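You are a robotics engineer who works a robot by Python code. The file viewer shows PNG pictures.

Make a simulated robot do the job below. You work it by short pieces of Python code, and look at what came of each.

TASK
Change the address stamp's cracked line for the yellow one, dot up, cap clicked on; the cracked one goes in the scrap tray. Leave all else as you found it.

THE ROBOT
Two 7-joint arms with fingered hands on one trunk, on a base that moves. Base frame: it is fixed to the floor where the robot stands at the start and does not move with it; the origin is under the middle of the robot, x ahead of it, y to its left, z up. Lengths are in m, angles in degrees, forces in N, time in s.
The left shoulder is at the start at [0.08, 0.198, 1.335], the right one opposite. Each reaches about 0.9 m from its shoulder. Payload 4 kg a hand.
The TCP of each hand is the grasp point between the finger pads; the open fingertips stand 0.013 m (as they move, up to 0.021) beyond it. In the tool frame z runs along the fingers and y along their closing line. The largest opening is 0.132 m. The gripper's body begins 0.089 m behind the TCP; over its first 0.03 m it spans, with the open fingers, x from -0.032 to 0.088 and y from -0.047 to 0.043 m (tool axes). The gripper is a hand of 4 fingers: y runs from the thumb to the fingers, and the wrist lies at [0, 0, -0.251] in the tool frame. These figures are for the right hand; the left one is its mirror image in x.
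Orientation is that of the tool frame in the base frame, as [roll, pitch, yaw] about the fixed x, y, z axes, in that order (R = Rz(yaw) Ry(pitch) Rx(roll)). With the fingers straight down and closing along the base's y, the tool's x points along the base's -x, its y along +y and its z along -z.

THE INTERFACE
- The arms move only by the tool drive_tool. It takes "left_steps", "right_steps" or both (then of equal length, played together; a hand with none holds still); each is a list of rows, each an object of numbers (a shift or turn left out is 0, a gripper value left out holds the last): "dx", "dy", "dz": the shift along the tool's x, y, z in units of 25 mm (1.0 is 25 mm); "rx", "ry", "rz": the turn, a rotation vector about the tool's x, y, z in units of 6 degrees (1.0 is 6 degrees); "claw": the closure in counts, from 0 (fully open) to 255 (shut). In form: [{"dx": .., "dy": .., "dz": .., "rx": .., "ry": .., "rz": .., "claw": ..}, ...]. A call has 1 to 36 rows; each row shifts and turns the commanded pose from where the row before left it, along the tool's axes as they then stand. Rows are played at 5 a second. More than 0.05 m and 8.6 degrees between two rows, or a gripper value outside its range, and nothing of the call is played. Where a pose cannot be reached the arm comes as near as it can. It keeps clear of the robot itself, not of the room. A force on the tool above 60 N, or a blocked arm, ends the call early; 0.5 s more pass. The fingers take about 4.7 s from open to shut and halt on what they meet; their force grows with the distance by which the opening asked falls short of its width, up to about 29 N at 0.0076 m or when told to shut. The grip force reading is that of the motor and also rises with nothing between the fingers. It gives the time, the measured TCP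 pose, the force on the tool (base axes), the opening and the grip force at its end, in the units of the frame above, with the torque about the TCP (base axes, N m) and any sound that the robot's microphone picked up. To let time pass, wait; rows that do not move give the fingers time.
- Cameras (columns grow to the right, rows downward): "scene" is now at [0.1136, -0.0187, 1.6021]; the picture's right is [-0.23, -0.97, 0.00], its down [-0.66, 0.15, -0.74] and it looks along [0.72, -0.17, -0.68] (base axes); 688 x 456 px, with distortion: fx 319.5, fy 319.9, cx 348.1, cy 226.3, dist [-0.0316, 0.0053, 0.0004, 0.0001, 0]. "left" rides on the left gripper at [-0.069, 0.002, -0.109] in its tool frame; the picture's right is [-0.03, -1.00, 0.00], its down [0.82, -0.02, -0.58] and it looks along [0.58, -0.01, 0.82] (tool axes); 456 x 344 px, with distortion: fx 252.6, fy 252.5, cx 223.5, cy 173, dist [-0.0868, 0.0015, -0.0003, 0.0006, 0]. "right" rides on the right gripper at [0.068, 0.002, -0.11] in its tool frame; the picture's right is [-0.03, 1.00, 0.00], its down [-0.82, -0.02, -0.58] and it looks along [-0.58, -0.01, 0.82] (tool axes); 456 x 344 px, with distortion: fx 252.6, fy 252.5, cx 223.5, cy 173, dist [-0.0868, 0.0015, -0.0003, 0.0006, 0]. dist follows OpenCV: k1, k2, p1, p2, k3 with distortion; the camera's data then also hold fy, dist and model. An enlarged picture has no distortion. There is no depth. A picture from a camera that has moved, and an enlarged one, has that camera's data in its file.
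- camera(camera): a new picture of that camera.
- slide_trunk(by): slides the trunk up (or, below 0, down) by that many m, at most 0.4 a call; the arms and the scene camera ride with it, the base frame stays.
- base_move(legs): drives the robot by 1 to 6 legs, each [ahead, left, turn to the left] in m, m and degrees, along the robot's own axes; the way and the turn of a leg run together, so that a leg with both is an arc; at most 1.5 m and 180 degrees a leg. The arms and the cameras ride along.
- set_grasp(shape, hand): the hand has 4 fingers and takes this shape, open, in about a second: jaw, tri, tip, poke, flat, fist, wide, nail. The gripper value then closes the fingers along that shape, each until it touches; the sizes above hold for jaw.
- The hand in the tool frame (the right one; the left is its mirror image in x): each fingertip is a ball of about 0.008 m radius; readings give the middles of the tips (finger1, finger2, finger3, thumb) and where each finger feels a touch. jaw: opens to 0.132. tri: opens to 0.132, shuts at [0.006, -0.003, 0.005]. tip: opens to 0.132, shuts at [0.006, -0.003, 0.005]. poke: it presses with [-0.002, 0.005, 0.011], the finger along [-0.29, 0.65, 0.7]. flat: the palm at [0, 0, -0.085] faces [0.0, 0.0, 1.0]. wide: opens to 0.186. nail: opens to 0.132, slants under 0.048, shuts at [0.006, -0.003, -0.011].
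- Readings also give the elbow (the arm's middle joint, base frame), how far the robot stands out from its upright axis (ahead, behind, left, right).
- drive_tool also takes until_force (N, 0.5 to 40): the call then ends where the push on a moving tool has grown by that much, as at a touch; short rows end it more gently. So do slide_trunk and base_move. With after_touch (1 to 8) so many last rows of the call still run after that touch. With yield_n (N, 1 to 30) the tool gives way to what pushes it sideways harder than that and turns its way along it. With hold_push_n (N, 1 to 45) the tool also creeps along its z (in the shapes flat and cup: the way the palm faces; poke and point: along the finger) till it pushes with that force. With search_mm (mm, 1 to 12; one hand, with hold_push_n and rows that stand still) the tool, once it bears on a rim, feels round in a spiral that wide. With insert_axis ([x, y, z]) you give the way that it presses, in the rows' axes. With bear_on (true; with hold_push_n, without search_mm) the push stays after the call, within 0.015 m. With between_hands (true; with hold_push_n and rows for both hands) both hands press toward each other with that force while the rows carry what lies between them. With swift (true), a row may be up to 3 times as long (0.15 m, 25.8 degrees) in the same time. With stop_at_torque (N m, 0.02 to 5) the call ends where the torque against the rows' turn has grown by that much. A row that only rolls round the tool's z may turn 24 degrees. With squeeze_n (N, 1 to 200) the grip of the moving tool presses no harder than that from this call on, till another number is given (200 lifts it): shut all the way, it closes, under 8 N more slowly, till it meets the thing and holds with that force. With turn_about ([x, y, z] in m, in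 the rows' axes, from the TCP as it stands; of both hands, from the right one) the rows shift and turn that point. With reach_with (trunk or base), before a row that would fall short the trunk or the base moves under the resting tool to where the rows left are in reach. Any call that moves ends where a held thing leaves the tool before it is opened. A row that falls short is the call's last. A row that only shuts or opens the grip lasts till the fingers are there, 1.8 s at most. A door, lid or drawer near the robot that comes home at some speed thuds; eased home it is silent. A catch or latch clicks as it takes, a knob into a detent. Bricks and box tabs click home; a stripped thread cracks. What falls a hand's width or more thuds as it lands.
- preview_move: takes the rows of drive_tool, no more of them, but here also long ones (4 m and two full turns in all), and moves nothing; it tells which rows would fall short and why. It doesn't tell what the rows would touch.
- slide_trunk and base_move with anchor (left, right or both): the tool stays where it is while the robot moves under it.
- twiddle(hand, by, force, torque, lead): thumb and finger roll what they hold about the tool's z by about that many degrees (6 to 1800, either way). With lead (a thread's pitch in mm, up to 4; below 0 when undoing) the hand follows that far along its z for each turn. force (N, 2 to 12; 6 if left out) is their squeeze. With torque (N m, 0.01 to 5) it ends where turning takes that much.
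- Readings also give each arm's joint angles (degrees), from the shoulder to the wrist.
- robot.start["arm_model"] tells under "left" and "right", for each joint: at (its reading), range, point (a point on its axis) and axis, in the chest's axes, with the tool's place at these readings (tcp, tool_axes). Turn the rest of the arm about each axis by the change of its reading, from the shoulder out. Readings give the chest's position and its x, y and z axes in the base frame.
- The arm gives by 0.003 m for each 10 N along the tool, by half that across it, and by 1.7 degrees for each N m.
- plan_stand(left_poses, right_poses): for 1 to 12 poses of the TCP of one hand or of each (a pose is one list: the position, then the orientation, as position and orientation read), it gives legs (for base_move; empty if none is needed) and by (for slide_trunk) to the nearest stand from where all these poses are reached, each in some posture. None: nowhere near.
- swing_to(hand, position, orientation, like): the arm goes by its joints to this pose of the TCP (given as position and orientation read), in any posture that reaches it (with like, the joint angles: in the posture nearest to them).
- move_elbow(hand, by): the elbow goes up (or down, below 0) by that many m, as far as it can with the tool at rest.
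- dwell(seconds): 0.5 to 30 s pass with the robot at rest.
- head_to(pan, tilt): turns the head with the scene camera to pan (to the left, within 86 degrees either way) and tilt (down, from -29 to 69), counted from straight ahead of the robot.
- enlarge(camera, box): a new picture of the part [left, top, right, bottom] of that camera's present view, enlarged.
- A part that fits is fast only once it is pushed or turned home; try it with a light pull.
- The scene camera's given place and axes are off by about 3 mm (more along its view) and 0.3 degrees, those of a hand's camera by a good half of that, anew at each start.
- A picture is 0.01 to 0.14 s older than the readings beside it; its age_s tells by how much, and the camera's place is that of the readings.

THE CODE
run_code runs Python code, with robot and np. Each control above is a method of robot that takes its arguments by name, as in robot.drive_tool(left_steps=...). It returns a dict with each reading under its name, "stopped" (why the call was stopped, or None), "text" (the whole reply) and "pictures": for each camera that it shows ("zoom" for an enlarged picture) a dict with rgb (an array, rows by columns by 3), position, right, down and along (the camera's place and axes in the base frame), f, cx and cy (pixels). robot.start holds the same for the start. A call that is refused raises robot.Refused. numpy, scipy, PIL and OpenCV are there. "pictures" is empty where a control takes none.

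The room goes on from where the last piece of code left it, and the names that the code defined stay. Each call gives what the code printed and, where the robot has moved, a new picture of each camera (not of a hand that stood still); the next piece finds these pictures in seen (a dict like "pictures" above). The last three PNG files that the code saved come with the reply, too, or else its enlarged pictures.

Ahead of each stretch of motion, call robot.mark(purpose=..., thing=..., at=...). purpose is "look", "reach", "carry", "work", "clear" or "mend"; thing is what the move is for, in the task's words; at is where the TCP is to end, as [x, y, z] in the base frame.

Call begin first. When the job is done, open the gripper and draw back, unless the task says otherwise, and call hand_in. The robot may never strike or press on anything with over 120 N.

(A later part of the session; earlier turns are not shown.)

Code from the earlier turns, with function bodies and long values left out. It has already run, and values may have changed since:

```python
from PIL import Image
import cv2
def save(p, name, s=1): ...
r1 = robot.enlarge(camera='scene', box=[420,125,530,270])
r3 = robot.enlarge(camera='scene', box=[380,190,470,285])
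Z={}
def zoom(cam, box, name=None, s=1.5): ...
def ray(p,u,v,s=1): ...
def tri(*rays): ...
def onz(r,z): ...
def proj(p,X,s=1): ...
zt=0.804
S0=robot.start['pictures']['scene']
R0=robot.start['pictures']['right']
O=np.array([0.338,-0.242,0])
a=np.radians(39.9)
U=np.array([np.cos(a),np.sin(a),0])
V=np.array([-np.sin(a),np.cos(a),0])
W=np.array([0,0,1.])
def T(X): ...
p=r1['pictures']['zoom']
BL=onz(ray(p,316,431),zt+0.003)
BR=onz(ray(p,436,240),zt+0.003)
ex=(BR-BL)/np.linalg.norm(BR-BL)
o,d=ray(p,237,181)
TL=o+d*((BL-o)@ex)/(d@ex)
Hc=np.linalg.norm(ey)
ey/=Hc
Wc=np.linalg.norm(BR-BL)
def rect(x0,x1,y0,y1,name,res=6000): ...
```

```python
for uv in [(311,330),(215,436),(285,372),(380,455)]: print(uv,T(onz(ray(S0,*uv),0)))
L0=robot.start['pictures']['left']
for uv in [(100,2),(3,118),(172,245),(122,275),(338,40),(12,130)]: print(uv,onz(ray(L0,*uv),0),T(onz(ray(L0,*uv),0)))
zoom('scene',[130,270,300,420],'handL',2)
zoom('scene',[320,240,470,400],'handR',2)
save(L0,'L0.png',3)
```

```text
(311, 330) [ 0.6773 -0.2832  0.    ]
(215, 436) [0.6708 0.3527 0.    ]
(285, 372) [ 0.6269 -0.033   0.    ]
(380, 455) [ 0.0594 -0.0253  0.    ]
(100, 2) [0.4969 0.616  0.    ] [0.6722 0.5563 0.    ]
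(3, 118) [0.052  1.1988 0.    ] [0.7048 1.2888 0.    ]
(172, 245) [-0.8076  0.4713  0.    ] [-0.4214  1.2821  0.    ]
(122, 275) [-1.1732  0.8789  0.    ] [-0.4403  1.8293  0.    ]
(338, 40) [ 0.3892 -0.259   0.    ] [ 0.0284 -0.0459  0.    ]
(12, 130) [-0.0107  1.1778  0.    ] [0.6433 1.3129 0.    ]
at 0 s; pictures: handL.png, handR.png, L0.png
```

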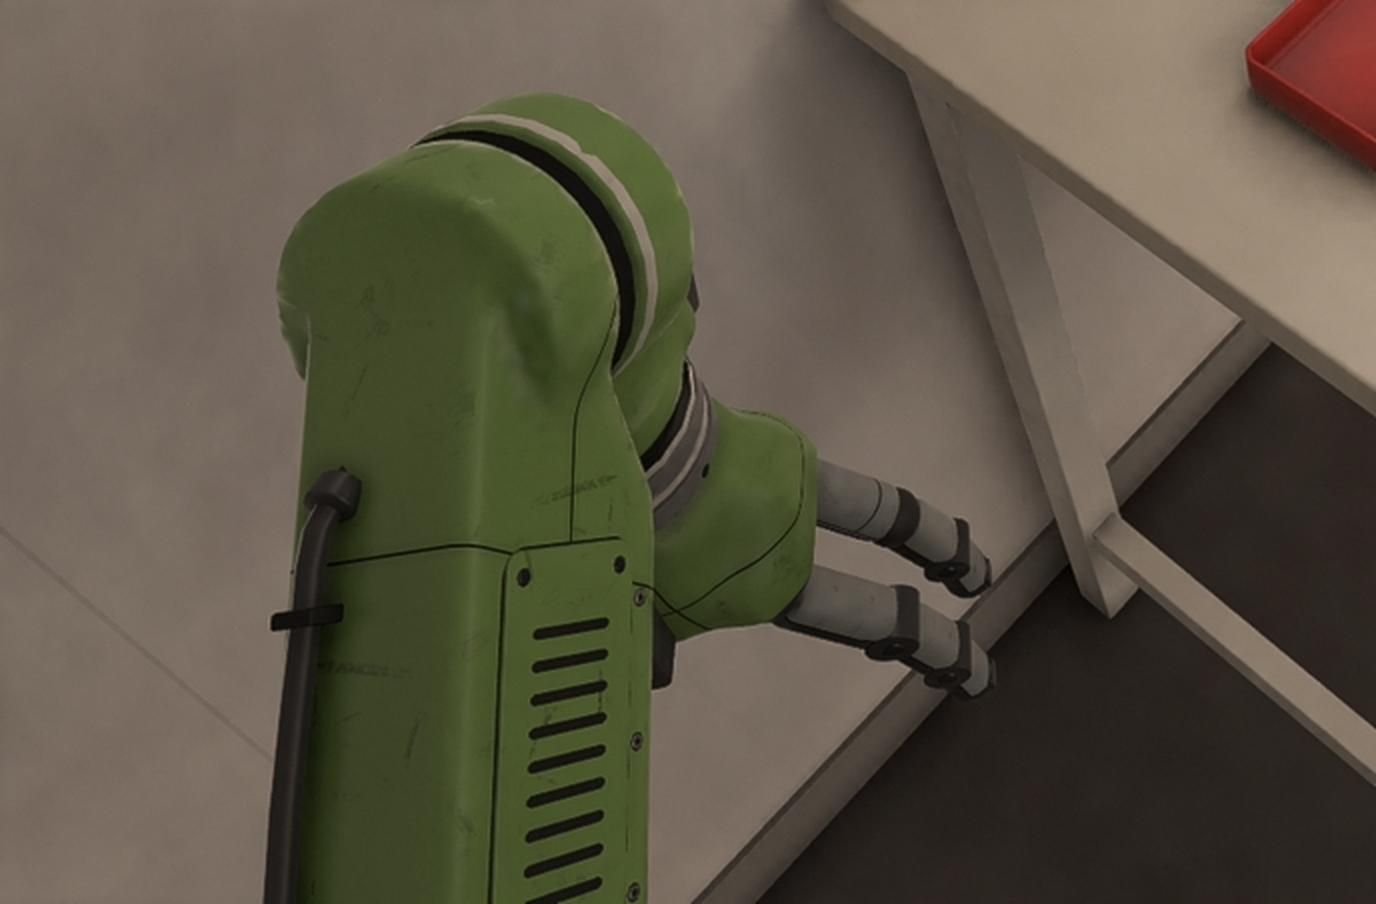

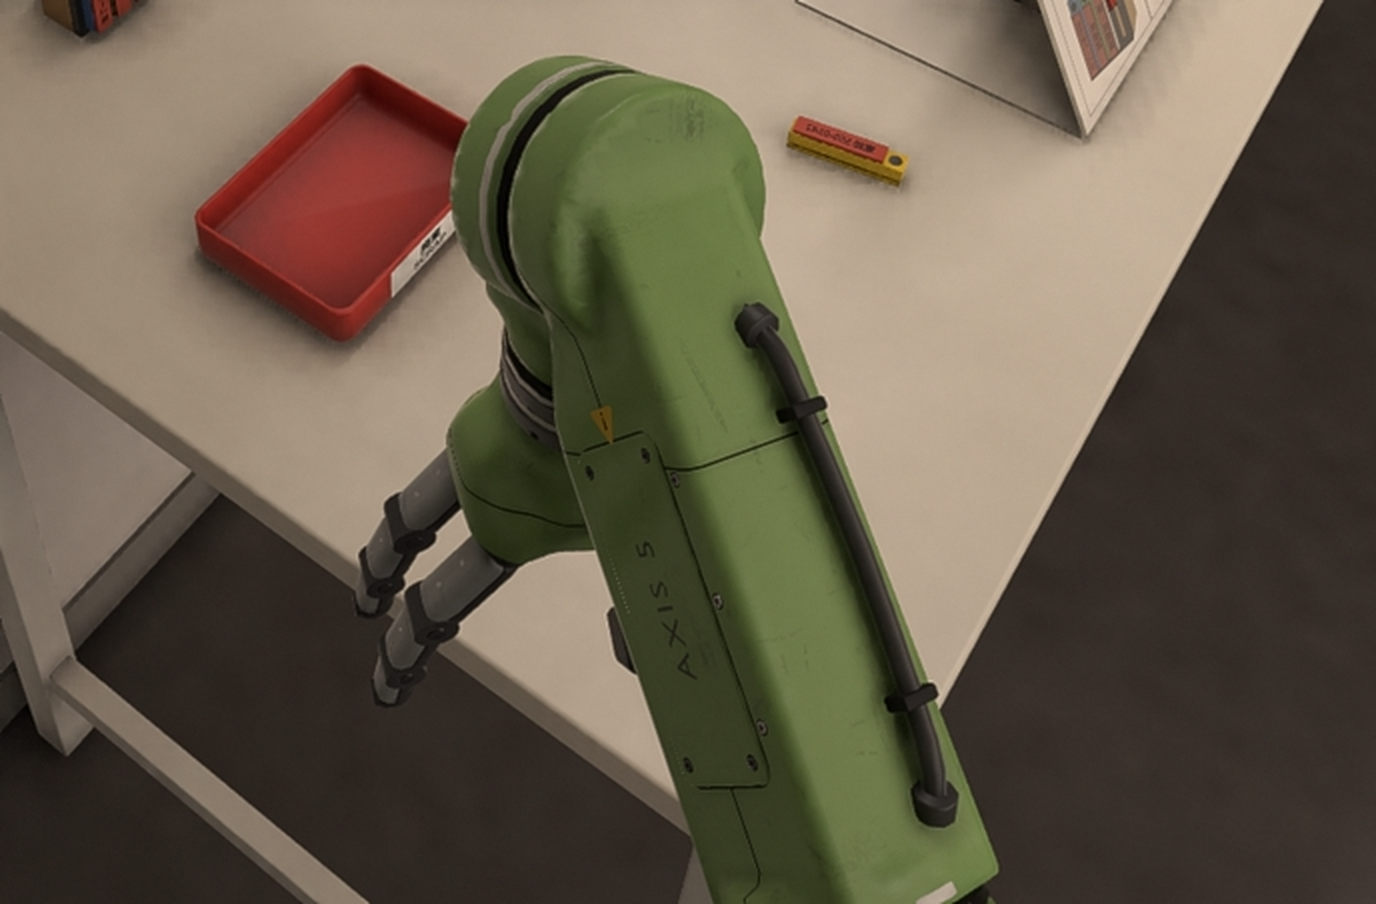

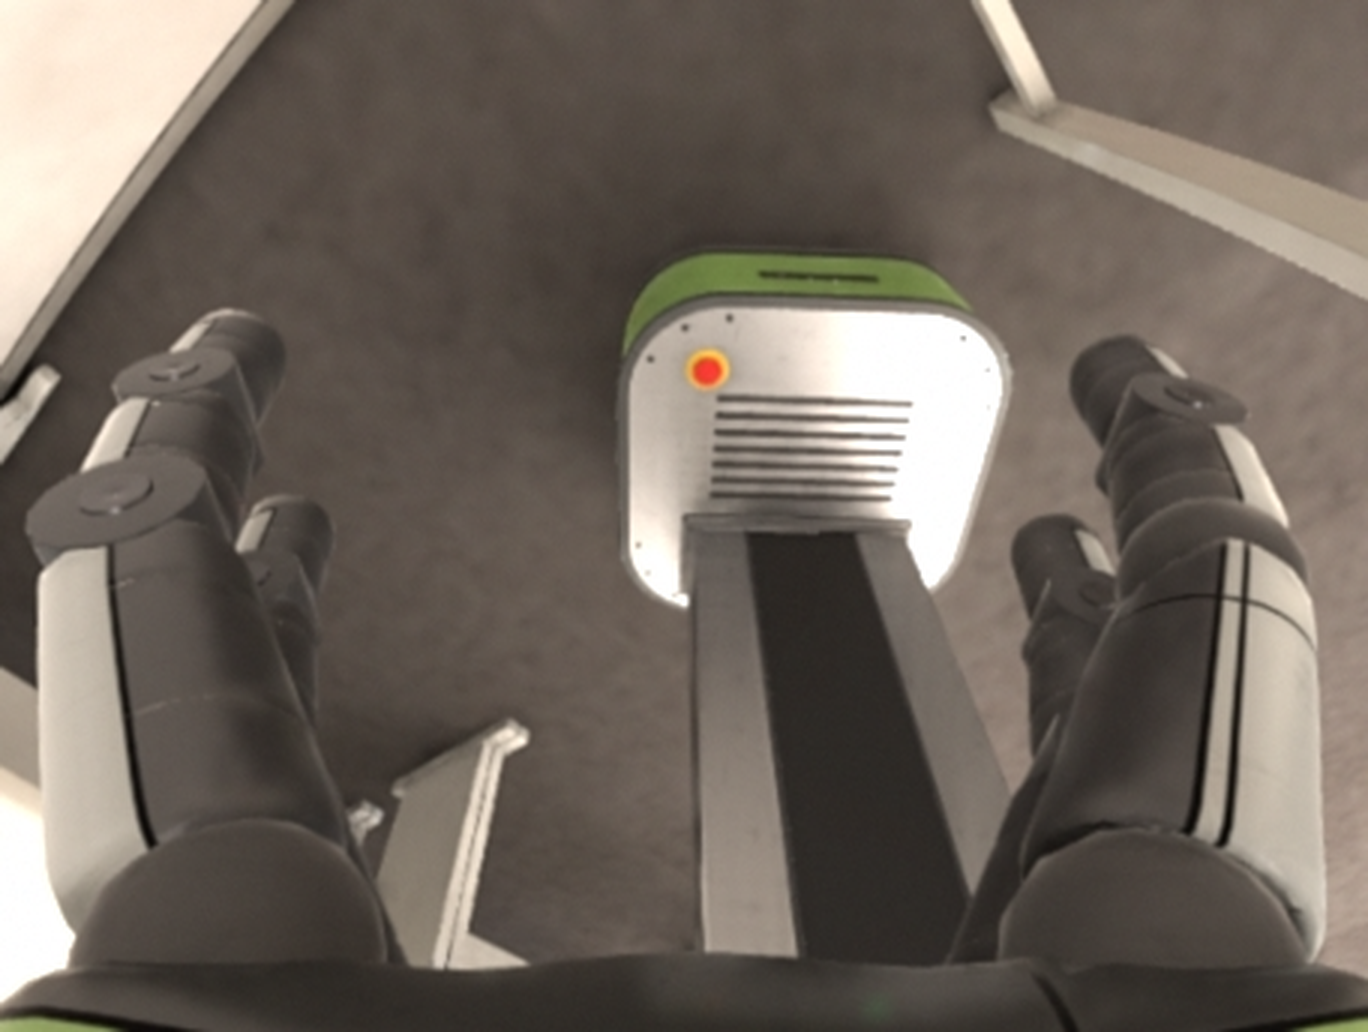

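```python
from scipy.spatial.transform import Rotation as Rot, Slerp
from scipy.optimize import least_squares
AM=robot.start['arm_model']
def fk(h,q,full=False):
    m=AM[h]; R=np.eye(3); t=np.zeros(3); pts=[]
    for i in range(7):
        p=np.array(m['point'][i]); ax=np.array(m['axis'][i]); ax=ax/np.linalg.norm(ax)
        pts.append(R@p+t)
        Ri=Rot.from_rotvec(ax*np.radians(q[i]-m['at'][i])).as_matrix()
        t=t+R@(p-Ri@p); R=R@Ri
    P=R@np.array(m['tcp'])+t; Rt=R@np.array(m['tool_axes']).T
    return (P,Rt,pts) if full else (P,Rt)
def ik(h,P,R,q0,w=0.0004):
    rg=np.array(AM[h]['range']); q0=np.clip(q0,rg[:,0]+.01,rg[:,1]-.01)
    def f(q):
        p,r=fk(h,q); return np.r_[(p-P)*10,Rot.from_matrix(r@R.T).as_rotvec()*2,w*(q-q0)]
    s=least_squares(f,q0,bounds=(rg[:,0],rg[:,1]),x_scale=50)
    return s.x,np.linalg.norm(s.fun[:6])
def Rz(d): return Rot.from_euler('z',d,degrees=True).as_matrix()
def Ra(ax,d): return Rot.from_rotvec(np.array(ax)/np.linalg.norm(ax)*np.radians(d)).as_matrix()
def B(u,v,z): return O+u*U+v*V+z*W
def frame(z,x):
    z=np.array(z,float)/np.linalg.norm(z); x=np.array(x,float); x=x-z*(x@z); x/=np.linalg.norm(x); return np.stack([x,np.cross(z,x),z],1)
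# base outline
for uv in [(810,250),(690,255),(640,300),(935,272)]: print('floor',onz(ray(L0,*uv,3),0.03))
for h in (0.2,0.25,0.3):
  print(h,[onz(ray(L0,*uv,3),h)[:2] for uv in [(810,296),(720,300),(655,330),(622,390),(620,500),(900,298),(985,325),(1010,380),(985,490)]])
p=Z['handL']
print('skirting',[T(onz(ray(p,*uv,2),0)) for uv in [(1268,345),(1120,507),(1068,566),(760,903)]])
for h in (.07,.08,.1): print(h,[T(onz(ray(p,*uv,2),h)) for uv in [(1241,320),(692,903)]])
print('table corner',T(onz(ray(p,826,2,2),zt)),T(onz(ray(p,1375,400,2),zt)), 'leg',T(onz(ray(p,1112,617,2),0)),T(onz(ray(p,1075,582,2),0)))
```

```text
floor [ 0.2224 -0.0125  0.03  ]
floor [0.2109 0.1445 0.03  ]
floor [0.1484 0.2099 0.03  ]
floor [ 0.2002 -0.1845  0.03  ]
0.2 [array([0.2171, 0.0131]), array([0.2093, 0.1141]), array([0.1719, 0.1867]), array([0.095 , 0.2255]), array([-0.0647,  0.2299]), array([ 0.2187, -0.0896]), array([ 0.1911, -0.1958]), array([ 0.1232, -0.2446]), array([-0.036 , -0.2549])]
0.25 [array([0.2338, 0.0228]), array([0.2264, 0.1178]), array([0.1912, 0.1861]), array([0.119 , 0.2225]), array([-0.0312,  0.2267]), array([ 0.2353, -0.0737]), array([ 0.2093, -0.1735]), array([ 0.1455, -0.2194]), array([-0.0042, -0.2291])]
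0.3 [array([0.2504, 0.0326]), array([0.2435, 0.1215]), array([0.2106, 0.1854]), array([0.1429, 0.2195]), array([0.0023, 0.2234]), array([ 0.2518, -0.0578]), array([ 0.2275, -0.1513]), array([ 0.1678, -0.1942]), array([ 0.0276, -0.2033])]
skirting [array([ 0.6817, -0.2908,  0.    ]), array([ 0.681 , -0.0966,  0.    ]), array([ 0.6795, -0.033 ,  0.    ]), array([0.6785, 0.2852, 0.    ])]
0.07 [array([ 0.6868, -0.2681,  0.07  ]), array([0.6868, 0.3161, 0.07  ])]
0.08 [array([ 0.6822, -0.2643,  0.08  ]), array([0.6821, 0.3161, 0.08  ])]
0.1 [array([ 0.6728, -0.2567,  0.1   ]), array([0.6728, 0.3161, 0.1   ])]
table corner [0.6561 0.0054 0.804 ] [0.2678 0.0045 0.804 ] leg [ 0.6187 -0.0253  0.    ] [ 0.6647 -0.0271  0.    ]
at 0 s; pictures: none, as the robot has not moved
```

```python
def sd(a): return np.sin(np.radians(a))
def cd(a): return np.cos(np.radians(a))
tdot=-0.982*U-0.187*V
def poses(al=25):
    d={}
    d['Lhold']=('left',B(.609,-.171,.838),frame(cd(18)*(-V*cd(6)+U*sd(6))-W*sd(18),-W))
    d['cap']=('right',B(.618,-.2015,.877),frame(U*sd(25)-W*cd(25),-U))
    d['capdown']=('right',B(.56,-.33,.815),frame(U*sd(25)-W*cd(25),-U))
    d['pullA']=('right',B(.597,-.227,.875),frame(U*sd(10)-W*cd(10),V))
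    d['pullA2']=('right',B(.597,-.227,.96),frame(U*sd(10)-W*cd(10),V))
    d['pullB']=('right',B(.597,-.227,.875),frame(U*sd(10)-W*cd(10),-V))
    d['pullB2']=('right',B(.597,-.227,.96),frame(U*sd(10)-W*cd(10),-V))
    d['yel']=('right',B(.16,-.366,.815),frame(-W*cd(al)-tdot*sd(al),tdot))
    d['ins']=('right',B(.592,-.227,.93),frame(U*cd(al)-W*sd(al),W))
    d['yelB']=('right',B(.16,-.366,.815),frame(-W*cd(45)-tdot*sd(45),-tdot))
    d['insB']=('right',B(.592,-.227,.93),frame(U*cd(45)-W*sd(45),-W))
    return d
rng=np.random.default_rng(0)
def test(bu,bv,hd,cz):
    C=B(bu,bv,cz);Rc=Rz(-50.1+hd)
    print('stand',bu,bv,hd,cz)
    for n,(h,P,R) in poses().items():
        q0=np.array(AM[h]['at']); best=None
        for q7 in (-140,0,140):
            q0=q0.copy();q0[6]=q7;q0[5]=110
            q,e=ik(h,Rc.T@(P-C),Rc.T@R,q0)
            if best is None or e<best[1]-1e-3: best=(q,e)
        print('  ',n,np.round(best[0]),round(best[1],3))
test(.33,.30,20,1.336); test(.33,.30,25,1.25)
```

```text
stand 0.33 0.3 20 1.336
   Lhold [-10. -40.  49.  62. 100.  -5.  -9.] 0.001
   cap [-23.  27.   3.  75. 164. 106.  12.] 0.009
   capdown [-14.  47. -12.  55. 164.  91.   7.] 0.381
   pullA [-25.  29.  23.  46. 151. 111.  99.] 0.001
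   pullA2 [-25.  29.  29.  52. 140. 130.  90.] 0.001
   pullB [-25.  28.  25.  45. 151. 111. -81.] 0.001
   pullB2 [-25.  28.  32.  49. 141. 129. -89.] 0.001
   yel [ 32.  47. -10.  47. 164. 115. -61.] 0.036
   ins [ -22.   24.  -12.  109.  164.  104. -160.] 1.127
   yelB [ 36.  49. -12.  48. 164. 128. 108.] 0.532
   insB [-18.  31. -12.  99. 164. 114.   8.] 0.5
stand 0.33 0.3 25 1.25
   Lhold [-15. -61.  93.  40.  95.  -4.  -4.] 0.002
   cap [-18.  13.  37.  67. 157. 121.   7.] 0.001
   capdown [ -5.  44. -10.  69. 164. 111.  -3.] 0.064
   pullA [-20.  24.  32.  56. 137. 134.  87.] 0.001
   pullA2 [-20.  29.  37.  57. 120. 157.  71.] 0.001
   pullB [-20.  23.  36.  53. 139. 133. -92.] 0.001
   pullB2 [ -20.   27.   44.   51.  125.  152. -105.] 0.001
   yel [ 39.  29.  25.  44. 152. 137. -71.] 0.001
   ins [ -1. -20.  80.  36.  84. -82.  41.] 0.002
   yelB [ 45.  52. -11.  47. 164. 141. 101.] 0.074
   insB [-10.  32. -11. 109. 164. 129.   3.] 0.257
at 0 s; pictures: none, as the robot has not moved
```

```python
def test(bu,bv,hd,cz):
    C=B(bu,bv,cz);Rc=Rz(-50.1+hd)
    print('stand',bu,bv,hd,cz)
    for n,(h,P,R) in poses().items():
        q0=np.array(AM[h]['at']); best=None
        for q7 in (0,-140,140):
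            q0=q0.copy();q0[6]=q7;q0[5]=-110 if h=='right' else 60
            q,e=ik(h,Rc.T@(P-C),Rc.T@R,q0)
            if best is None or e<best[1]-2e-3: best=(q,e)
        pts=fk(h,best[0],True)[2]
        print('  ',n,np.round(best[0]),round(best[1],3),'elbow',T(C+Rc@pts[3]))
test(.33,.30,20,1.336); test(.33,.30,25,1.25);test(.30,.30,35,1.25)
```

```text
stand 0.33 0.3 20 1.336
   Lhold [-10. -40.  49.  62. 100.  -5.  -9.] 0.001 elbow [0.5341 0.3397 1.0475]
   cap [ -23.   17.   26.   59.   50. -102. -104.] 0.001 elbow [0.3015 0.0209 1.0778]
   capdown [ -10.   47.    2.   31.   46.  -80. -134.] 0.004 elbow [ 0.3071 -0.0762  1.1366]
   pullA [ -25.   28.   26.   44.   43. -110.   -9.] 0.001 elbow [ 0.337  -0.0087  1.1181]
   pullA2 [ -25.   27.   35.   47.   53. -128.    2.] 0.001 elbow [ 0.342  -0.0138  1.1414]
   pullB [ -25.   25.   38.   31.   40. -105.  168.] 0.001 elbow [ 0.3373 -0.009   1.1393]
   pullB2 [ -25.   23.   60.   16.   44. -112.  172.] 0.002 elbow [ 0.3372 -0.0089  1.1954]
   yel [  32.   42.    4.   35.   59. -112. -167.] 0.003 elbow [ 0.1173 -0.0951  1.1225]
   ins [ -7.  -4.  44.  51.  84. -79.  36.] 0.0 elbow [0.2272 0.0467 1.0642]
   yelB [  38.   59.  -12.   19.   71. -105.   -3.] 0.214 elbow [ 0.0793 -0.1187  1.1636]
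   insB [ -12.    8.   30.   69.   67.  -96. -116.] 0.001 elbow [0.2526 0.0295 1.0582]
stand 0.33 0.3 25 1.25
   Lhold [-15. -61.  93.  40.  95.  -4.  -4.] 0.002 elbow [0.5372 0.3413 1.0452]
   cap [ -18.   14.   34.   69.   60. -122.  -89.] 0.001 elbow [0.3132 0.0087 1.0012]
   capdown [  -5.   31.   19.   49.   55. -105. -116.] 0.001 elbow [ 0.3023 -0.063   1.028 ]
   pullA [ -20.   22.   39.   50.   55. -131.    5.] 0.001 elbow [ 0.3438 -0.0158  1.0453]
   pullA2 [ -20.   25.   50.   45.   67. -147.   17.] 0.001 elbow [ 0.3538 -0.0258  1.0884]
   pullB [ -20.   16.   69.   14.   44. -112.  172.] 0.002 elbow [ 0.3371 -0.0089  1.1105]
   pullB2 [ -20.   27.   44.   51.   71. -152. -158.] 0.001 elbow [ 0.3571 -0.0291  1.0781]
   yel [  39.   33.   15.   53.   79. -141. -143.] 0.002 elbow [ 0.1277 -0.0877  1.0233]
   ins [ -1. -12.  57.  60.  84. -88.  51.] 0.0 elbow [0.2317 0.0469 0.9927]
   yelB [  45.   47.   11.   23.   87. -131.   19.] 0.003 elbow [ 0.0867 -0.121   1.0763]
   insB [  -7.    6.   37.   78.   74. -113. -100.] 0.001 elbow [0.2664 0.0122 0.984 ]
stand 0.3 0.3 35 1.25
   Lhold [-20. -49.  92.  30.  87. -10.   5.] 0.002 elbow [0.5099 0.3374 1.0406]
   cap [ -10.   10.   36.   72.   60. -123.  -86.] 0.001 elbow [ 0.3076 -0.0003  0.9942]
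   capdown [   4.   25.   23.   54.   56. -108. -113.] 0.001 elbow [ 0.2967 -0.0675  1.0139]
   pullA [ -12.   17.   43.   52.   56. -133.    8.] 0.001 elbow [ 0.3384 -0.0242  1.038 ]
   pullA2 [ -12.   20.   55.   45.   68. -149.   21.] 0.001 elbow [ 0.3488 -0.034   1.0836]
   pullB [ -12.   26.   22.   70.   63. -142. -165.] 0.001 elbow [ 0.3445 -0.0299  1.0133]
   pullB2 [ -12.   26.   39.   61.   82. -164. -145.] 0.001 elbow [ 0.3577 -0.0423  1.0592]
   yel [  49.   27.   17.   59.   85. -148. -137.] 0.001 elbow [ 0.1299 -0.09    1.0056]
   ins [  8. -17.  59.  64.  83. -87.  52.] 0.0 elbow [0.2245 0.0426 0.9888]
   yelB [  56.   34.   25.   26.   91. -138.   25.] 0.001 elbow [ 0.092  -0.1178  1.0558]
   insB [   2.    2.   38.   82.   73. -113.  -98.] 0.001 elbow [0.2608 0.0049 0.9773]
at 0 s; pictures: none, as the robot has not moved
```

```python
def eul(R): return [float(x) for x in Rot.from_matrix(R).as_euler('xyz',degrees=True)]
def mat(e): return Rot.from_euler('xyz',e,degrees=True).as_matrix()
last=dict(robot.start)
def upd(r):
    last.update({k:v for k,v in r.items() if k!='pictures'}); return r
def pose(h): return np.array(last[h+'_position'],float),mat(last[h+'_orientation'])
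def L(x): return [round(float(a),4) for a in x]
stand=B(.31,.295,0); hd=-50.1+30
Rc=Rz(hd); C=stand+W*1.336
RL=frame(cd(10)*(-V*cd(2)+U*sd(2))-W*sd(10),-W)
q0=np.array([-10,-40,50,60,90,-20,0.])
for P in (B(.555,-.065,.90),B(.609,-.12,.842),B(.609,-.18,.84)):
    q,e=ik('left',Rc.T@(P-C),Rc.T@RL,q0); print(np.round(q),e,fk('left',q,True)[2][3])
PL0=Rc.T@(B(.555,-.065,.90)-stand); RL0=Rc.T@RL
qL,e=ik('left',PL0-W*1.336,RL0,q0)
qa=np.array(AM['left']['at'])
for s in np.linspace(0,1,9):
    p,r=fk('left',qa+(qL-qa)*s); print(p+W*1.336,T(p+W*1.336))
print(PL0,eul(RL0),stand)
test(.31,.295,30,1.336)
```

```text
[-20. -46.  26.  96. 112. -10. -19.] 0.002530948460127393 [-0.0562  0.2455 -0.2875]
[ -8. -33.  32.  70. 122. -25. -25.] 0.0013364153363434306 [ 0.0201  0.2057 -0.3092]
[-13. -21.  27.  65. 123. -20. -27.] 0.0018581191375763233 [ 0.0719  0.199  -0.3201]
[0.4224 0.1727 0.9284] [0.3308 0.264  0.9284]
[0.4297 0.2304 0.9011] [0.3733 0.3036 0.9011]
[0.4496 0.2716 0.8923] [0.415  0.3224 0.8923]
[0.4774 0.2884 0.8957] [0.4471 0.3175 0.8957]
[0.505  0.2769 0.9043] [0.461  0.2909 0.9043]
[0.5229 0.2379 0.9122] [0.4497 0.2496 0.9122]
[0.5213 0.1772 0.9149] [0.4095 0.204  0.9149]
[0.493  0.1045 0.9106] [0.3412 0.1664 0.9106]
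[0.4343 0.0322 0.9001] [0.2498 0.1486 0.9001]
[0.4343 0.0322 0.9   ] [180.0, 80.00000000000001, 152.0] [0.3866 0.1832 0.    ]
stand 0.31 0.295 30 1.336
   Lhold [-16. -34.  52.  54.  98.  -9.  -6.] 0.001 elbow [0.5178 0.3357 1.0485]
   cap [ -15.   10.   30.   64.   50. -104. -100.] 0.001 elbow [0.2951 0.0126 1.065 ]
   capdown [  -1.   32.   12.   42.   48.  -88. -127.] 0.002 elbow [ 0.298  -0.0711  1.0995]
   pullA [ -17.   20.   32.   49.   45. -114.   -5.] 0.001 elbow [ 0.3306 -0.0162  1.1015]
   pullA2 [ -17.   20.   41.   51.   55. -132.    7.] 0.001 elbow [ 0.3379 -0.0231  1.1272]
   pullB [ -17.   16.   43.   37.   42. -109.  172.] 0.001 elbow [ 0.3302 -0.0157  1.1211]
   pullB2 [ -17.   27.   22.   67.   61. -140. -167.] 0.001 elbow [ 0.3432 -0.0281  1.1042]
   yel [  43.   31.   11.   46.   64. -121. -162.] 0.002 elbow [ 0.126  -0.0905  1.0911]
   ins [  2. -12.  48.  56.  83. -78.  37.] 0.0 elbow [0.2219 0.0446 1.0577]
   yelB [  50.   58.  -11.   19.   73. -110.   -3.] 0.072 elbow [ 0.0791 -0.1425  1.157 ]
   insB [  -4.    1.   32.   75.   66.  -97. -114.] 0.001 elbow [0.2475 0.0239 1.0477]
at 0 s; pictures: none, as the robot has not moved
```

```python
PL0=Rc.T@(B(.563,-.075,.90)-stand)
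qL,e=ik('left',PL0-W*1.336,RL0,np.array([-10,-45,40,80,95,-20,-5.]));print(qL,e)
robot.mark(purpose='reach',thing='address stamp',at=L(PL0))
r=upd(robot.swing_to(hand='left',position=L(PL0),orientation=eul(RL0),like=L(qL)))
print(r['text'])
```

```text
[-17.4752 -45.2956  28.9064  93.4775 107.2312 -12.3735 -13.086 ] 0.0010036252365266062
time_s: 4.3
left_position: [0.4475, 0.0341, 0.8998]
left_orientation: [179.2, 79.7, 151.3]
left_ft_force: [0.0, -0.1, -0.7]
left_torque: [0.01, 0.03, 0.03]
left_gripper_width: 0.132
left_finger_force: 0.0
left_shape: jaw
left_fingertips: [[-0.018, 0.0739, 0.0055], [0.0181, 0.0744, 0.0038], [0.0181, -0.0739, 0.0046], [-0.0182, -0.073, 0.0045]]
left_joint angles: [-18.1, -47.8, 32.6, 92.2, 107.7, -11.6, -14.1]
left_elbow: [-0.0476, 0.2365, 1.0482]
right_position: [0.4326, -0.1505, 0.9259]
right_orientation: [-179.9, -0.1, 180.0]
right_ft_force: [-0.2, -0.5, 0.5]
right_torque: [0.01, -0.01, 0.01]
right_gripper_width: 0.1318
right_finger_force: 0.0
right_shape: jaw
right_fingertips: [[0.0181, 0.0735, 0.005], [-0.0176, 0.0736, 0.0053], [-0.0186, -0.074, 0.0045], [0.0177, -0.0738, 0.0051]]
right_joint angles: [-7.6, -21.8, 59.8, 79.9, 106.4, 163.3, 24.0]
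right_elbow: [0.1494, -0.1883, 1.0693]
trunk travel left (down, up): [-0.744, 0.096]
robot x, y, heading: [0.0003, 0.0004, 0.2]
stands out: [0.501, 0.275, 0.306, 0.275]
chest position: [0.0014, -0.0004, 1.3335]
chest axes: [[1.0, 0.0, -0.0008], [0.0, 1.0, -0.0001], [0.0008, 0.0001, 1.0]]
head pan, tilt: [-13.1, 42.5]
at 4 s; pictures: scene, left
```

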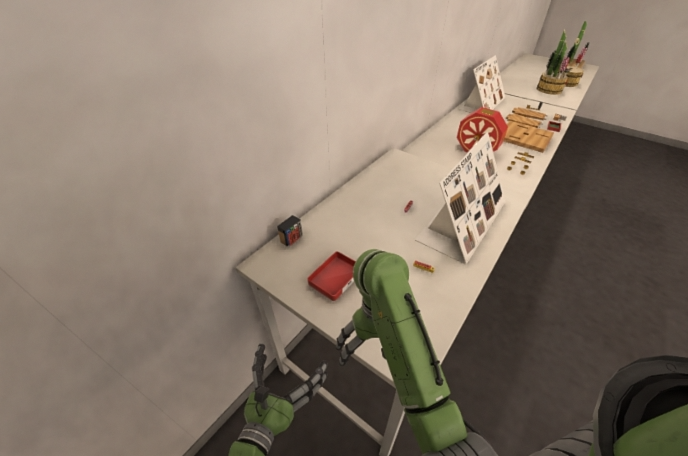

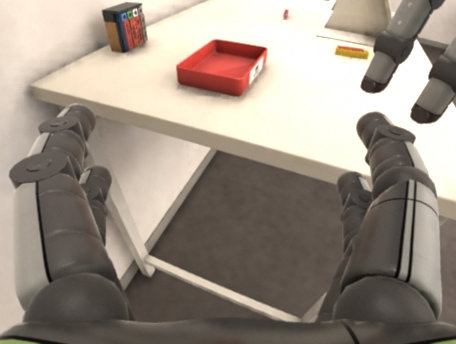

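```python
zoom('left',[90,0,165,58],'stampL0',2)
th=hd-0.2; dlt=Rz(-0.2)@(stand-np.array([.0003,.0004,0]))
al=Rz(-th/2)@dlt/(np.sin(np.radians(th/2))/np.radians(th/2))
print(al,th)
robot.mark(purpose='reach',thing='address stamp',at=L(B(.563,-.075,.90)))
r=upd(robot.base_move(legs=[[float(al[0]),float(al[1]),float(th)]]))
print(r['text']); print(T(pose('left')[0]),T(pose('right')[0]))
```

```text
[0.3507 0.2481 0.    ] -20.3
time_s: 7.5
left_position: [0.8215, 0.0497, 0.8996]
left_orientation: [-179.3, 79.9, 131.5]
left_ft_force: [0.2, 0.2, 0.1]
left_torque: [0.0, 0.01, 0.03]
left_gripper_width: 0.132
left_finger_force: 0.0
left_shape: jaw
left_fingertips: [[-0.018, 0.0739, 0.0055], [0.0181, 0.0744, 0.0038], [0.0181, -0.0739, 0.0046], [-0.0182, -0.073, 0.0045]]
left_joint angles: [-18.0, -47.2, 31.4, 92.9, 108.7, -11.7, -14.7]
left_elbow: [0.4342, 0.4209, 1.0482]
right_position: [0.7425, -0.1175, 0.9259]
right_orientation: [-179.9, -0.2, 158.6]
right_ft_force: [0.1, -0.7, 0.3]
right_torque: [0.0, 0.0, 0.01]
right_gripper_width: 0.1318
right_finger_force: 0.0
right_shape: jaw
right_fingertips: [[0.0181, 0.0735, 0.005], [-0.0176, 0.0736, 0.0053], [-0.0186, -0.074, 0.0045], [0.0177, -0.0738, 0.0051]]
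right_joint angles: [-7.6, -21.8, 59.8, 79.8, 106.4, 163.3, 24.0]
right_elbow: [0.4607, -0.0502, 1.0672]
trunk travel left (down, up): [-0.743, 0.097]
robot x, y, heading: [0.3895, 0.1822, -21.3]
stands out: [0.501, 0.275, 0.306, 0.275]
chest position: [0.395, 0.1801, 1.3323]
chest axes: [[0.9318, -0.3631, -0.0018], [0.3631, 0.9318, -0.0005], [0.0019, -0.0001, 1.0]]
head pan, tilt: [-13.1, 42.5]
[ 0.558  -0.0864  0.8996] [ 0.3902 -0.164   0.9259]
at 7 s; pictures: scene, right, left, stampL0.png
```

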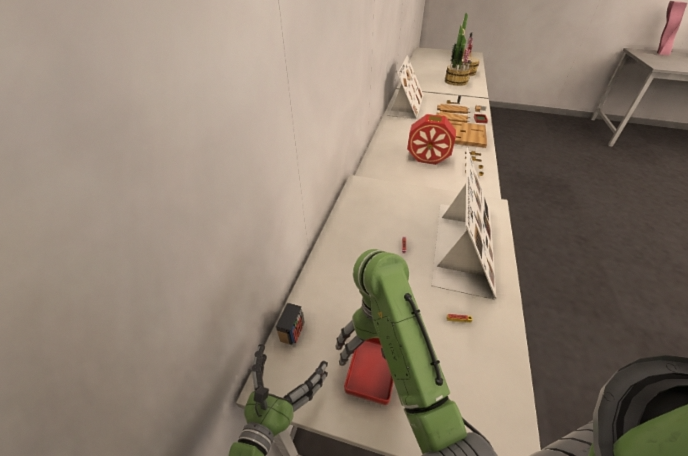

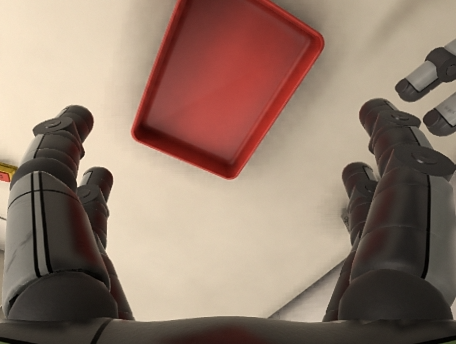

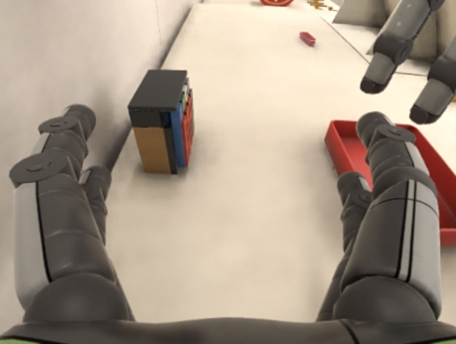

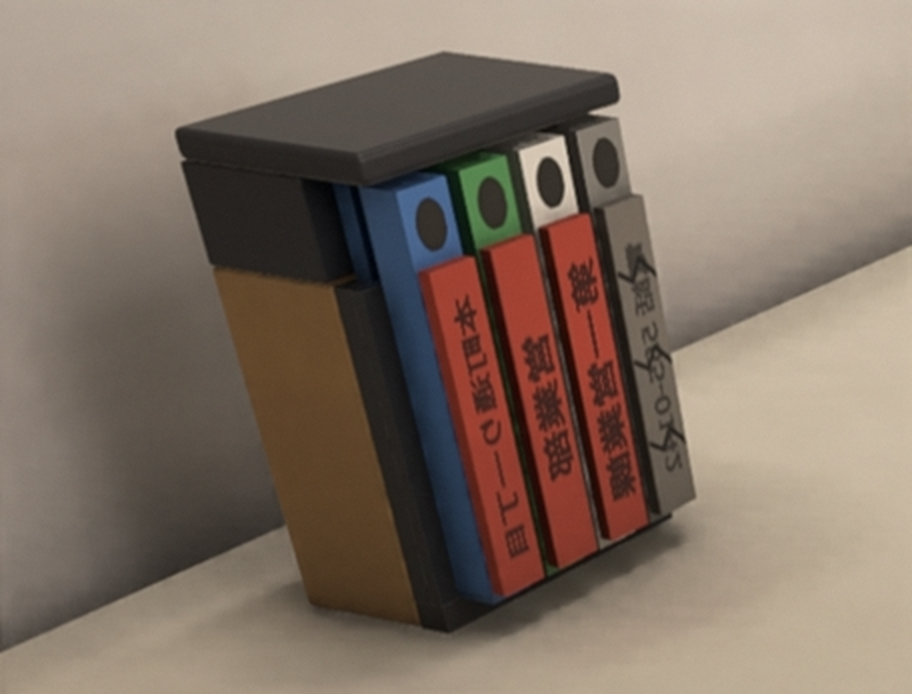

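```python
zoom('left',[90,62,240,180],'stampL1',3)
zoom('scene',[265,298,318,350],'stampS1',2)
zoom('scene',[438,304,482,333],'yel1',2)
for k in ['stampL1','stampS1','yel1']: print(k, {a:b for a,b in Z[k].items() if a!='rgb'},Z[k]['rgb'].shape)
```

```text
stampL1 {'position': array([0.7602, 0.1241, 0.9873]), 'right': array([-0.7534, -0.6569,  0.0299]), 'down': array([-0.4838,  0.523 , -0.7017]), 'along': array([ 0.4453, -0.5432, -0.7117]), 'f': 709.9, 'cx': 400.9, 'cy': 326.5, 'age_s': 0.042} (347, 456, 3)
stampS1 {'position': array([0.4916, 0.1221, 1.6006]), 'right': array([-0.5642, -0.8256,  0.0009]), 'down': array([-0.559 ,  0.3812, -0.7363]), 'along': array([ 0.6076, -0.416 , -0.6766]), 'f': 2748.8, 'cx': 833.3, 'cy': -617.0, 'age_s': 0.029} (452, 688, 3)
yel1 {'position': array([0.4916, 0.1221, 1.6006]), 'right': array([-0.5642, -0.8256,  0.0009]), 'down': array([-0.559 ,  0.3812, -0.7363]), 'along': array([ 0.6076, -0.416 , -0.6766]), 'f': 4808.5, 'cx': -1351.3, 'cy': -1168.4, 'age_s': 0.029} (452, 688, 3)
at 7 s; pictures: stampL1.png, stampS1.png, yel1.png
```

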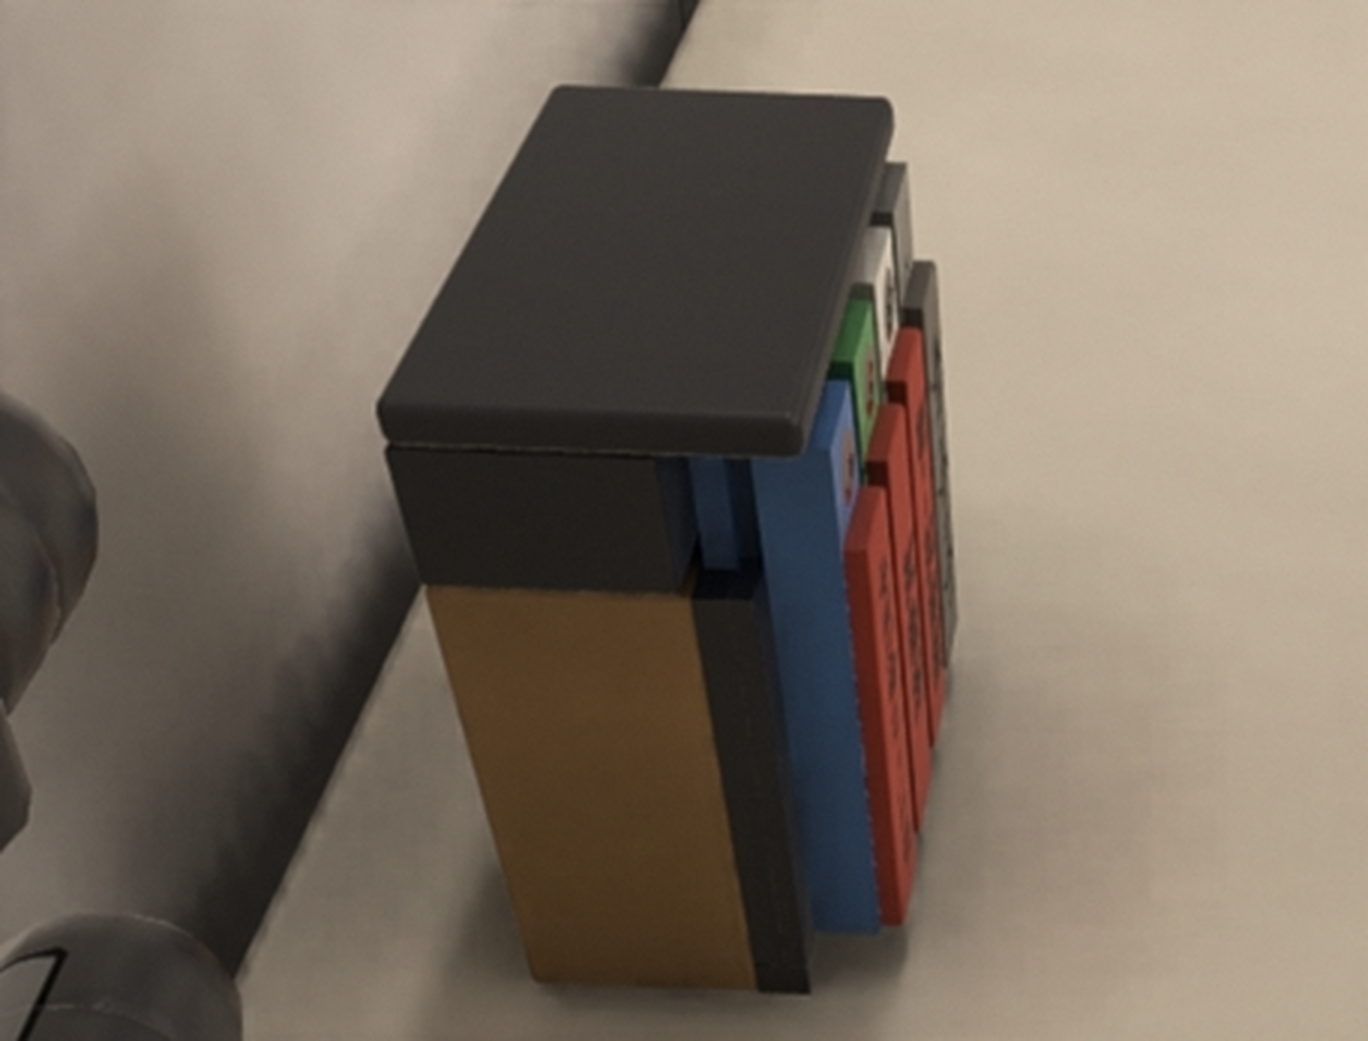

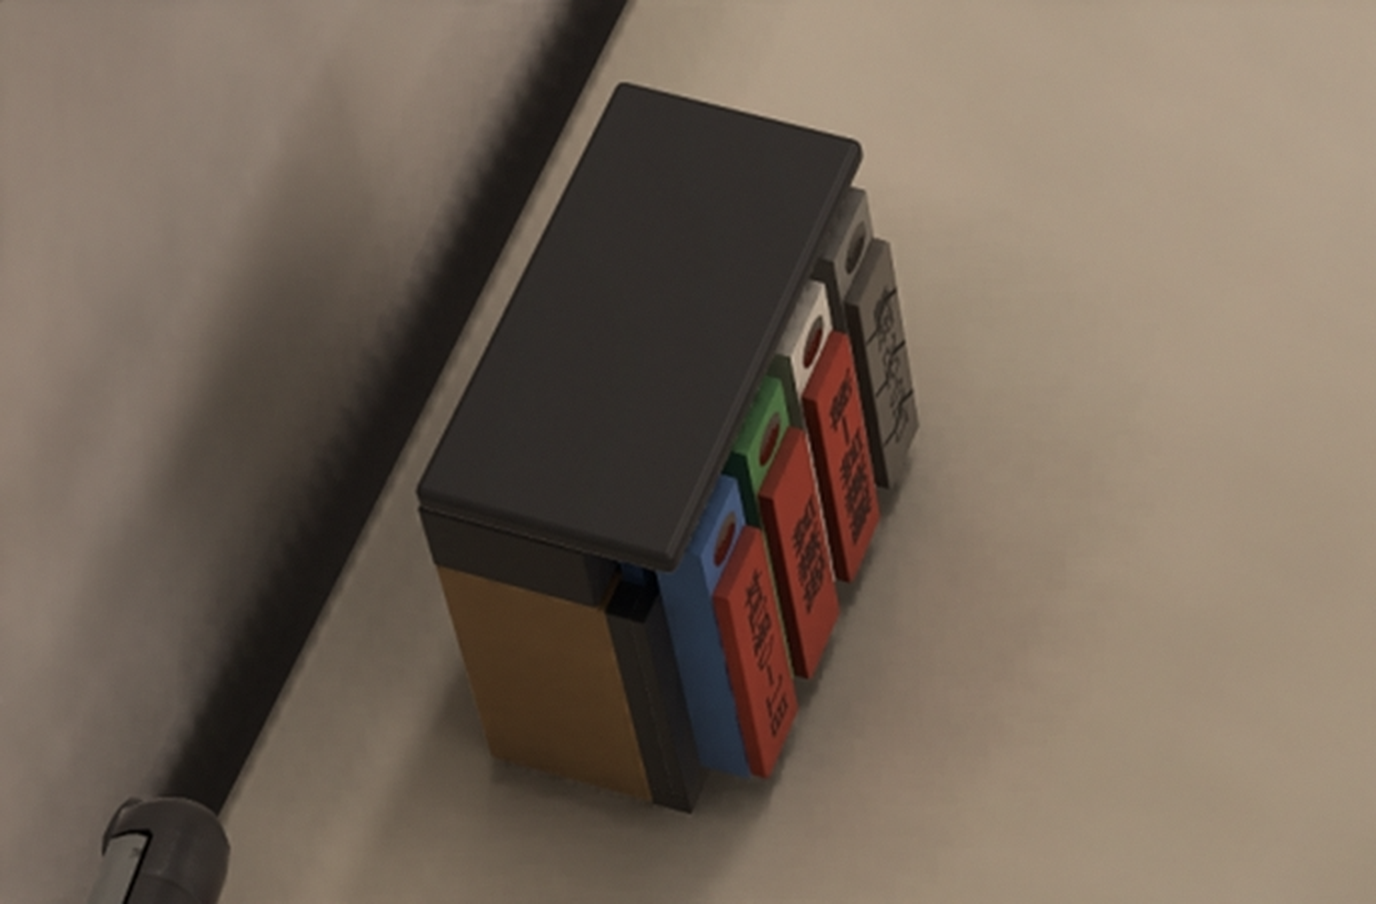

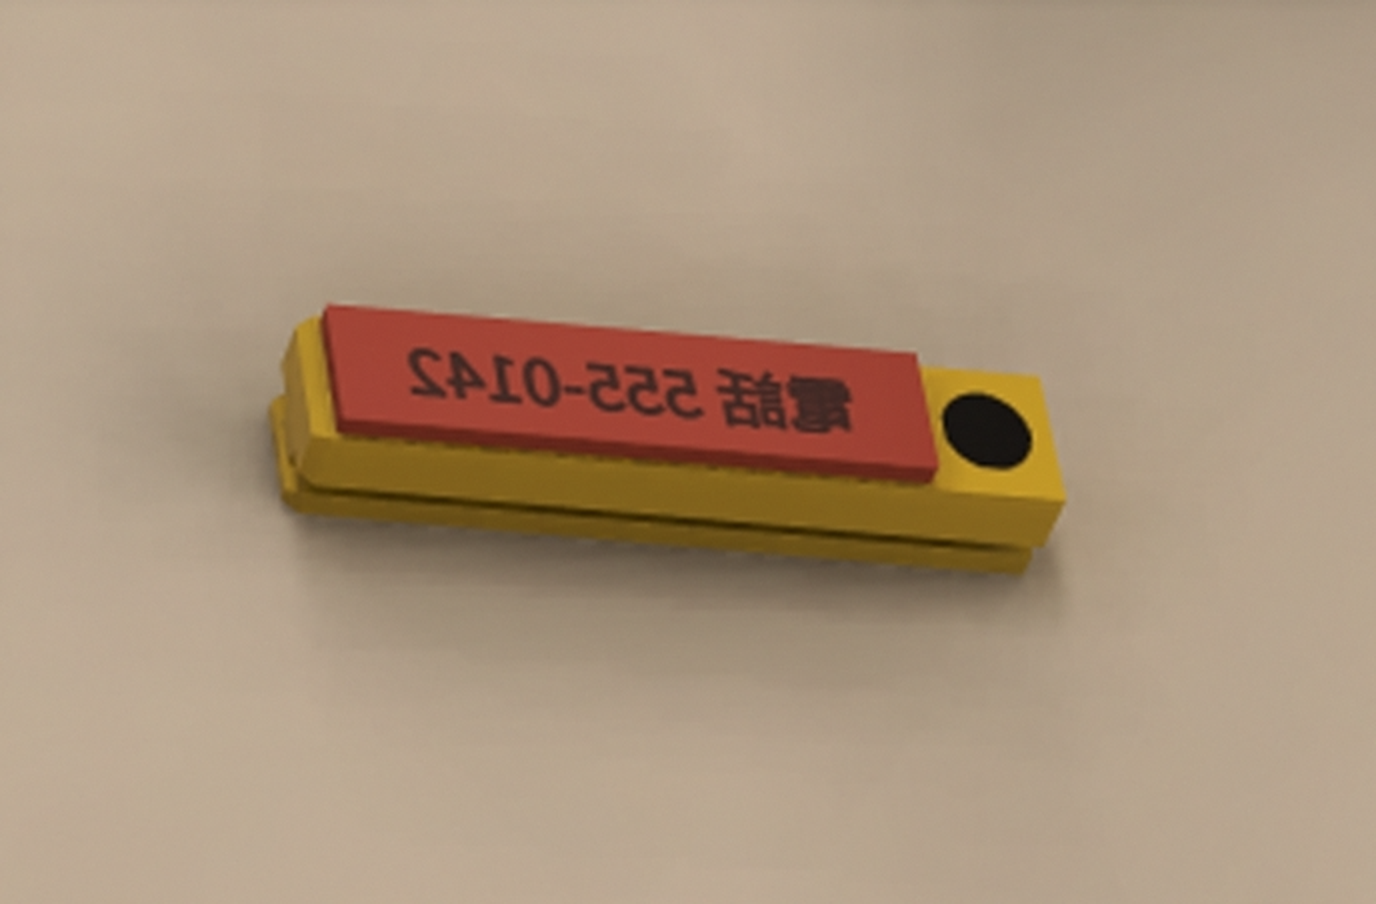

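```python
names='Wd dw dr Hw p lw df Ht rw drb Hr1 Hr0 Hd H0 Hb'.split()
x0=dict(Wd=36,dw=26,dr=32,Hw=62,p=16.8,lw=6.5,df=42,Ht=73,rw=6,drb=45,Hr1=60,Hr0=8,Hd=66,H0=7,Hb=76)
def feats(D):
    g=type('g',(),D)
    f=dict(blb=(0,g.Wd,0),flb=(g.dw,g.Wd,0),rlb=(g.dr,g.Wd,0),blt=(0,g.Wd,g.Hw),flt=(g.dw,g.Wd,g.Hw),cbt=(0,g.Wd,g.Hb),
      btl=(g.df,1.5*g.p+g.lw,g.Ht),btr=(g.df,1.5*g.p-g.lw,g.Ht),gtr=(g.df,-1.5*g.p-g.lw,g.Ht),
      brtl=(g.drb,1.5*g.p+g.rw,g.Hr1),brtr=(g.drb,1.5*g.p-g.rw,g.Hr1),grtr=(g.drb,-1.5*g.p-g.rw,g.Hr1),
      brbl=(g.drb,1.5*g.p+g.rw,g.Hr0),grbr=(g.drb,-1.5*g.p-g.rw,g.Hr0),bbl=(g.df,1.5*g.p+g.lw,g.H0))
    for i in range(4): f['d%d'%i]=(g.df,(1.5-i)*g.p,g.Hd)
    return {k:np.array([-v[0],v[1],v[2]])/1000 for k,v in f.items()}
obs={'stampL1':(3,dict(blb=(532,981),flb=(758,991),rlb=(810,993),blt=(425,585),flt=(692,596),cbt=(384,449),btl=(828,449),btr=(849,381),gtr=(907,163),brtl=(865,553),brtr=(885,488),grtr=(936,262),brbl=(904,925),bbl=(879,934))),
'stamp0':(2,dict(blb=(441,704),rlb=(583,791),flb=(557,777),blt=(388,450),flt=(510,519),brtl=(611,535),brtr=(666,494),brbl=(651,776),grtr=(887,320),grbr=(918,561),d0=(622,480),d1=(699,420),d2=(773,361),d3=(847,305),gtr=(868,256),btl=(584,472))),
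'stampL0':(2,dict(blb=(310,603),flb=(420,625),rlb=(448,632),blt=(214,267),flt=(336,285),d0=(431,223),d1=(493,202),d2=(551,181),d3=(606,162),brtl=(431,272),brtr=(474,258),brbl=(505,597),grtr=(642,195),grbr=(695,497),btl=(397,189),gtr=(619,119))),
'stampS1':(2,dict(blb=(493,757),flb=(654,801),rlb=(691,812),blt=(438,566),flt=(606,611),d0=(727,538),d1=(771,439),d2=(814,342),d3=(856,248),brtl=(729,600),brtr=(760,530),brbl=(767,778),grtr=(889,242),grbr=(919,428),gtr=(865,190)))}
def corr(p,e):
    M=np.stack([p['right'],p['down'],p['along']],1); M2=M@Rot.from_rotvec(np.radians(e[3:])).as_matrix()
    q=dict(p); q['position']=p['position']+M@e[:3]/1000; q['right'],q['down'],q['along']=M2.T; return q
def res(x):
    D=dict(zip(names,x[:15])); P=B(*(x[15:18]/1000)); R=Rz(39.9+x[18]); F=feats(D); out=[]
    eS=x[19:25];eL=x[25:31]
    for j,(k,(s,ob)) in enumerate(obs.items()):
        ev=x[31+6*j:37+6*j]
        p=corr(Z[k],(eL if 'L' in k else eS)+ev)
        out+=list((proj(p,np.array([P+R@F[n] for n in ob]),s)-np.array(list(ob.values()))).ravel()/1.5)
        out+=list(ev/np.array([.7,.7,.7,.1,.1,.1]))
    out+=list(eS/np.array([2,2,3,.2,.2,.2]))+list(eL/np.array([1,1,1.5,.12,.12,.12]))
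    return np.array(out)
s=least_squares(res,np.r_[[x0[n] for n in names],631,-201,804,0,np.zeros(36)])
cov=np.linalg.inv(s.jac.T@s.jac)
print(dict(zip(names,np.round(s.x[:15],2)))); print(s.x[15:19],np.sqrt(np.diag(cov))[15:19]); print(s.x[19:25],s.x[25:31]); print(s.x[31:].reshape(-1,6)); print(np.sqrt(np.mean(s.fun**2)))
D=dict(zip(names,s.x[:15])); fit0=s.x.copy()
PS=B(*(s.x[15:18]/1000)); RS=Rz(39.9+s.x[18])
pL=corr(Z['stampL1'],s.x[25:31]+s.x[31:37])
def onplane(r,P,n):
    o,d=r; return o+d*((P-o)@n)/(d@n)
for n,uv,b in [('cap top back',(378,402),D['Wd']),('cap top front',(799,414),D['Wd']),('cap bot front',(803,456),D['Wd']),('block front',(679,592),D['Wd']),('foot back',(704,567),1.5*D['p']+6),('foot front',(739,568),1.5*D['p']+6),('body back',(763,569),1.5*D['p']+D['lw'])]:
    print(n,1000*RS.T@(onplane(ray(pL,*uv,3),PS+RS[:,1]*b/1000,RS[:,1])-PS))
```

```text
{'Wd': np.float64(36.49), 'dw': np.float64(27.14), 'dr': np.float64(33.31), 'Hw': np.float64(57.52), 'p': np.float64(16.86), 'lw': np.float64(6.45), 'df': np.float64(42.01), 'Ht': np.float64(72.59), 'rw': np.float64(5.92), 'drb': np.float64(44.6), 'Hr1': np.float64(60.31), 'Hr0': np.float64(6.68), 'Hd': np.float64(66.5), 'H0': np.float64(5.8), 'Hb': np.float64(73.52)}
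[ 637.7783 -207.2573  799.839    -0.0366] [1.3335 1.4713 1.5591 0.1398]
[-0.9068  0.1545 -3.22    0.0608  0.0306 -0.1082] [-0.0484 -0.3744  1.5264 -0.0098 -0.0024 -0.1667]
[[ 0.4549 -0.217   0.4086 -0.0454 -0.0094 -0.0092]
 [-0.1108  0.0863  0.0214  0.0279 -0.0269  0.0276]
 [-0.4786  0.0336 -0.0762  0.0386  0.0077 -0.1066]
 [-0.0003 -0.0673 -0.1967 -0.0127  0.0346 -0.0546]]
0.7089062762753431
cap top back [-0.4264 36.4912 78.5677]
cap top front [-40.4017  36.4912  79.1243]
cap bot front [-40.3166  36.4912  74.5788]
block front [-26.0219  36.4912  58.1243]
foot back [-27.5212  31.2826  57.6542]
foot front [-31.1531  31.2826  57.7057]
body back [-33.7513  31.7339  58.0176]
at 7 s; pictures: none, as the robot has not moved
```

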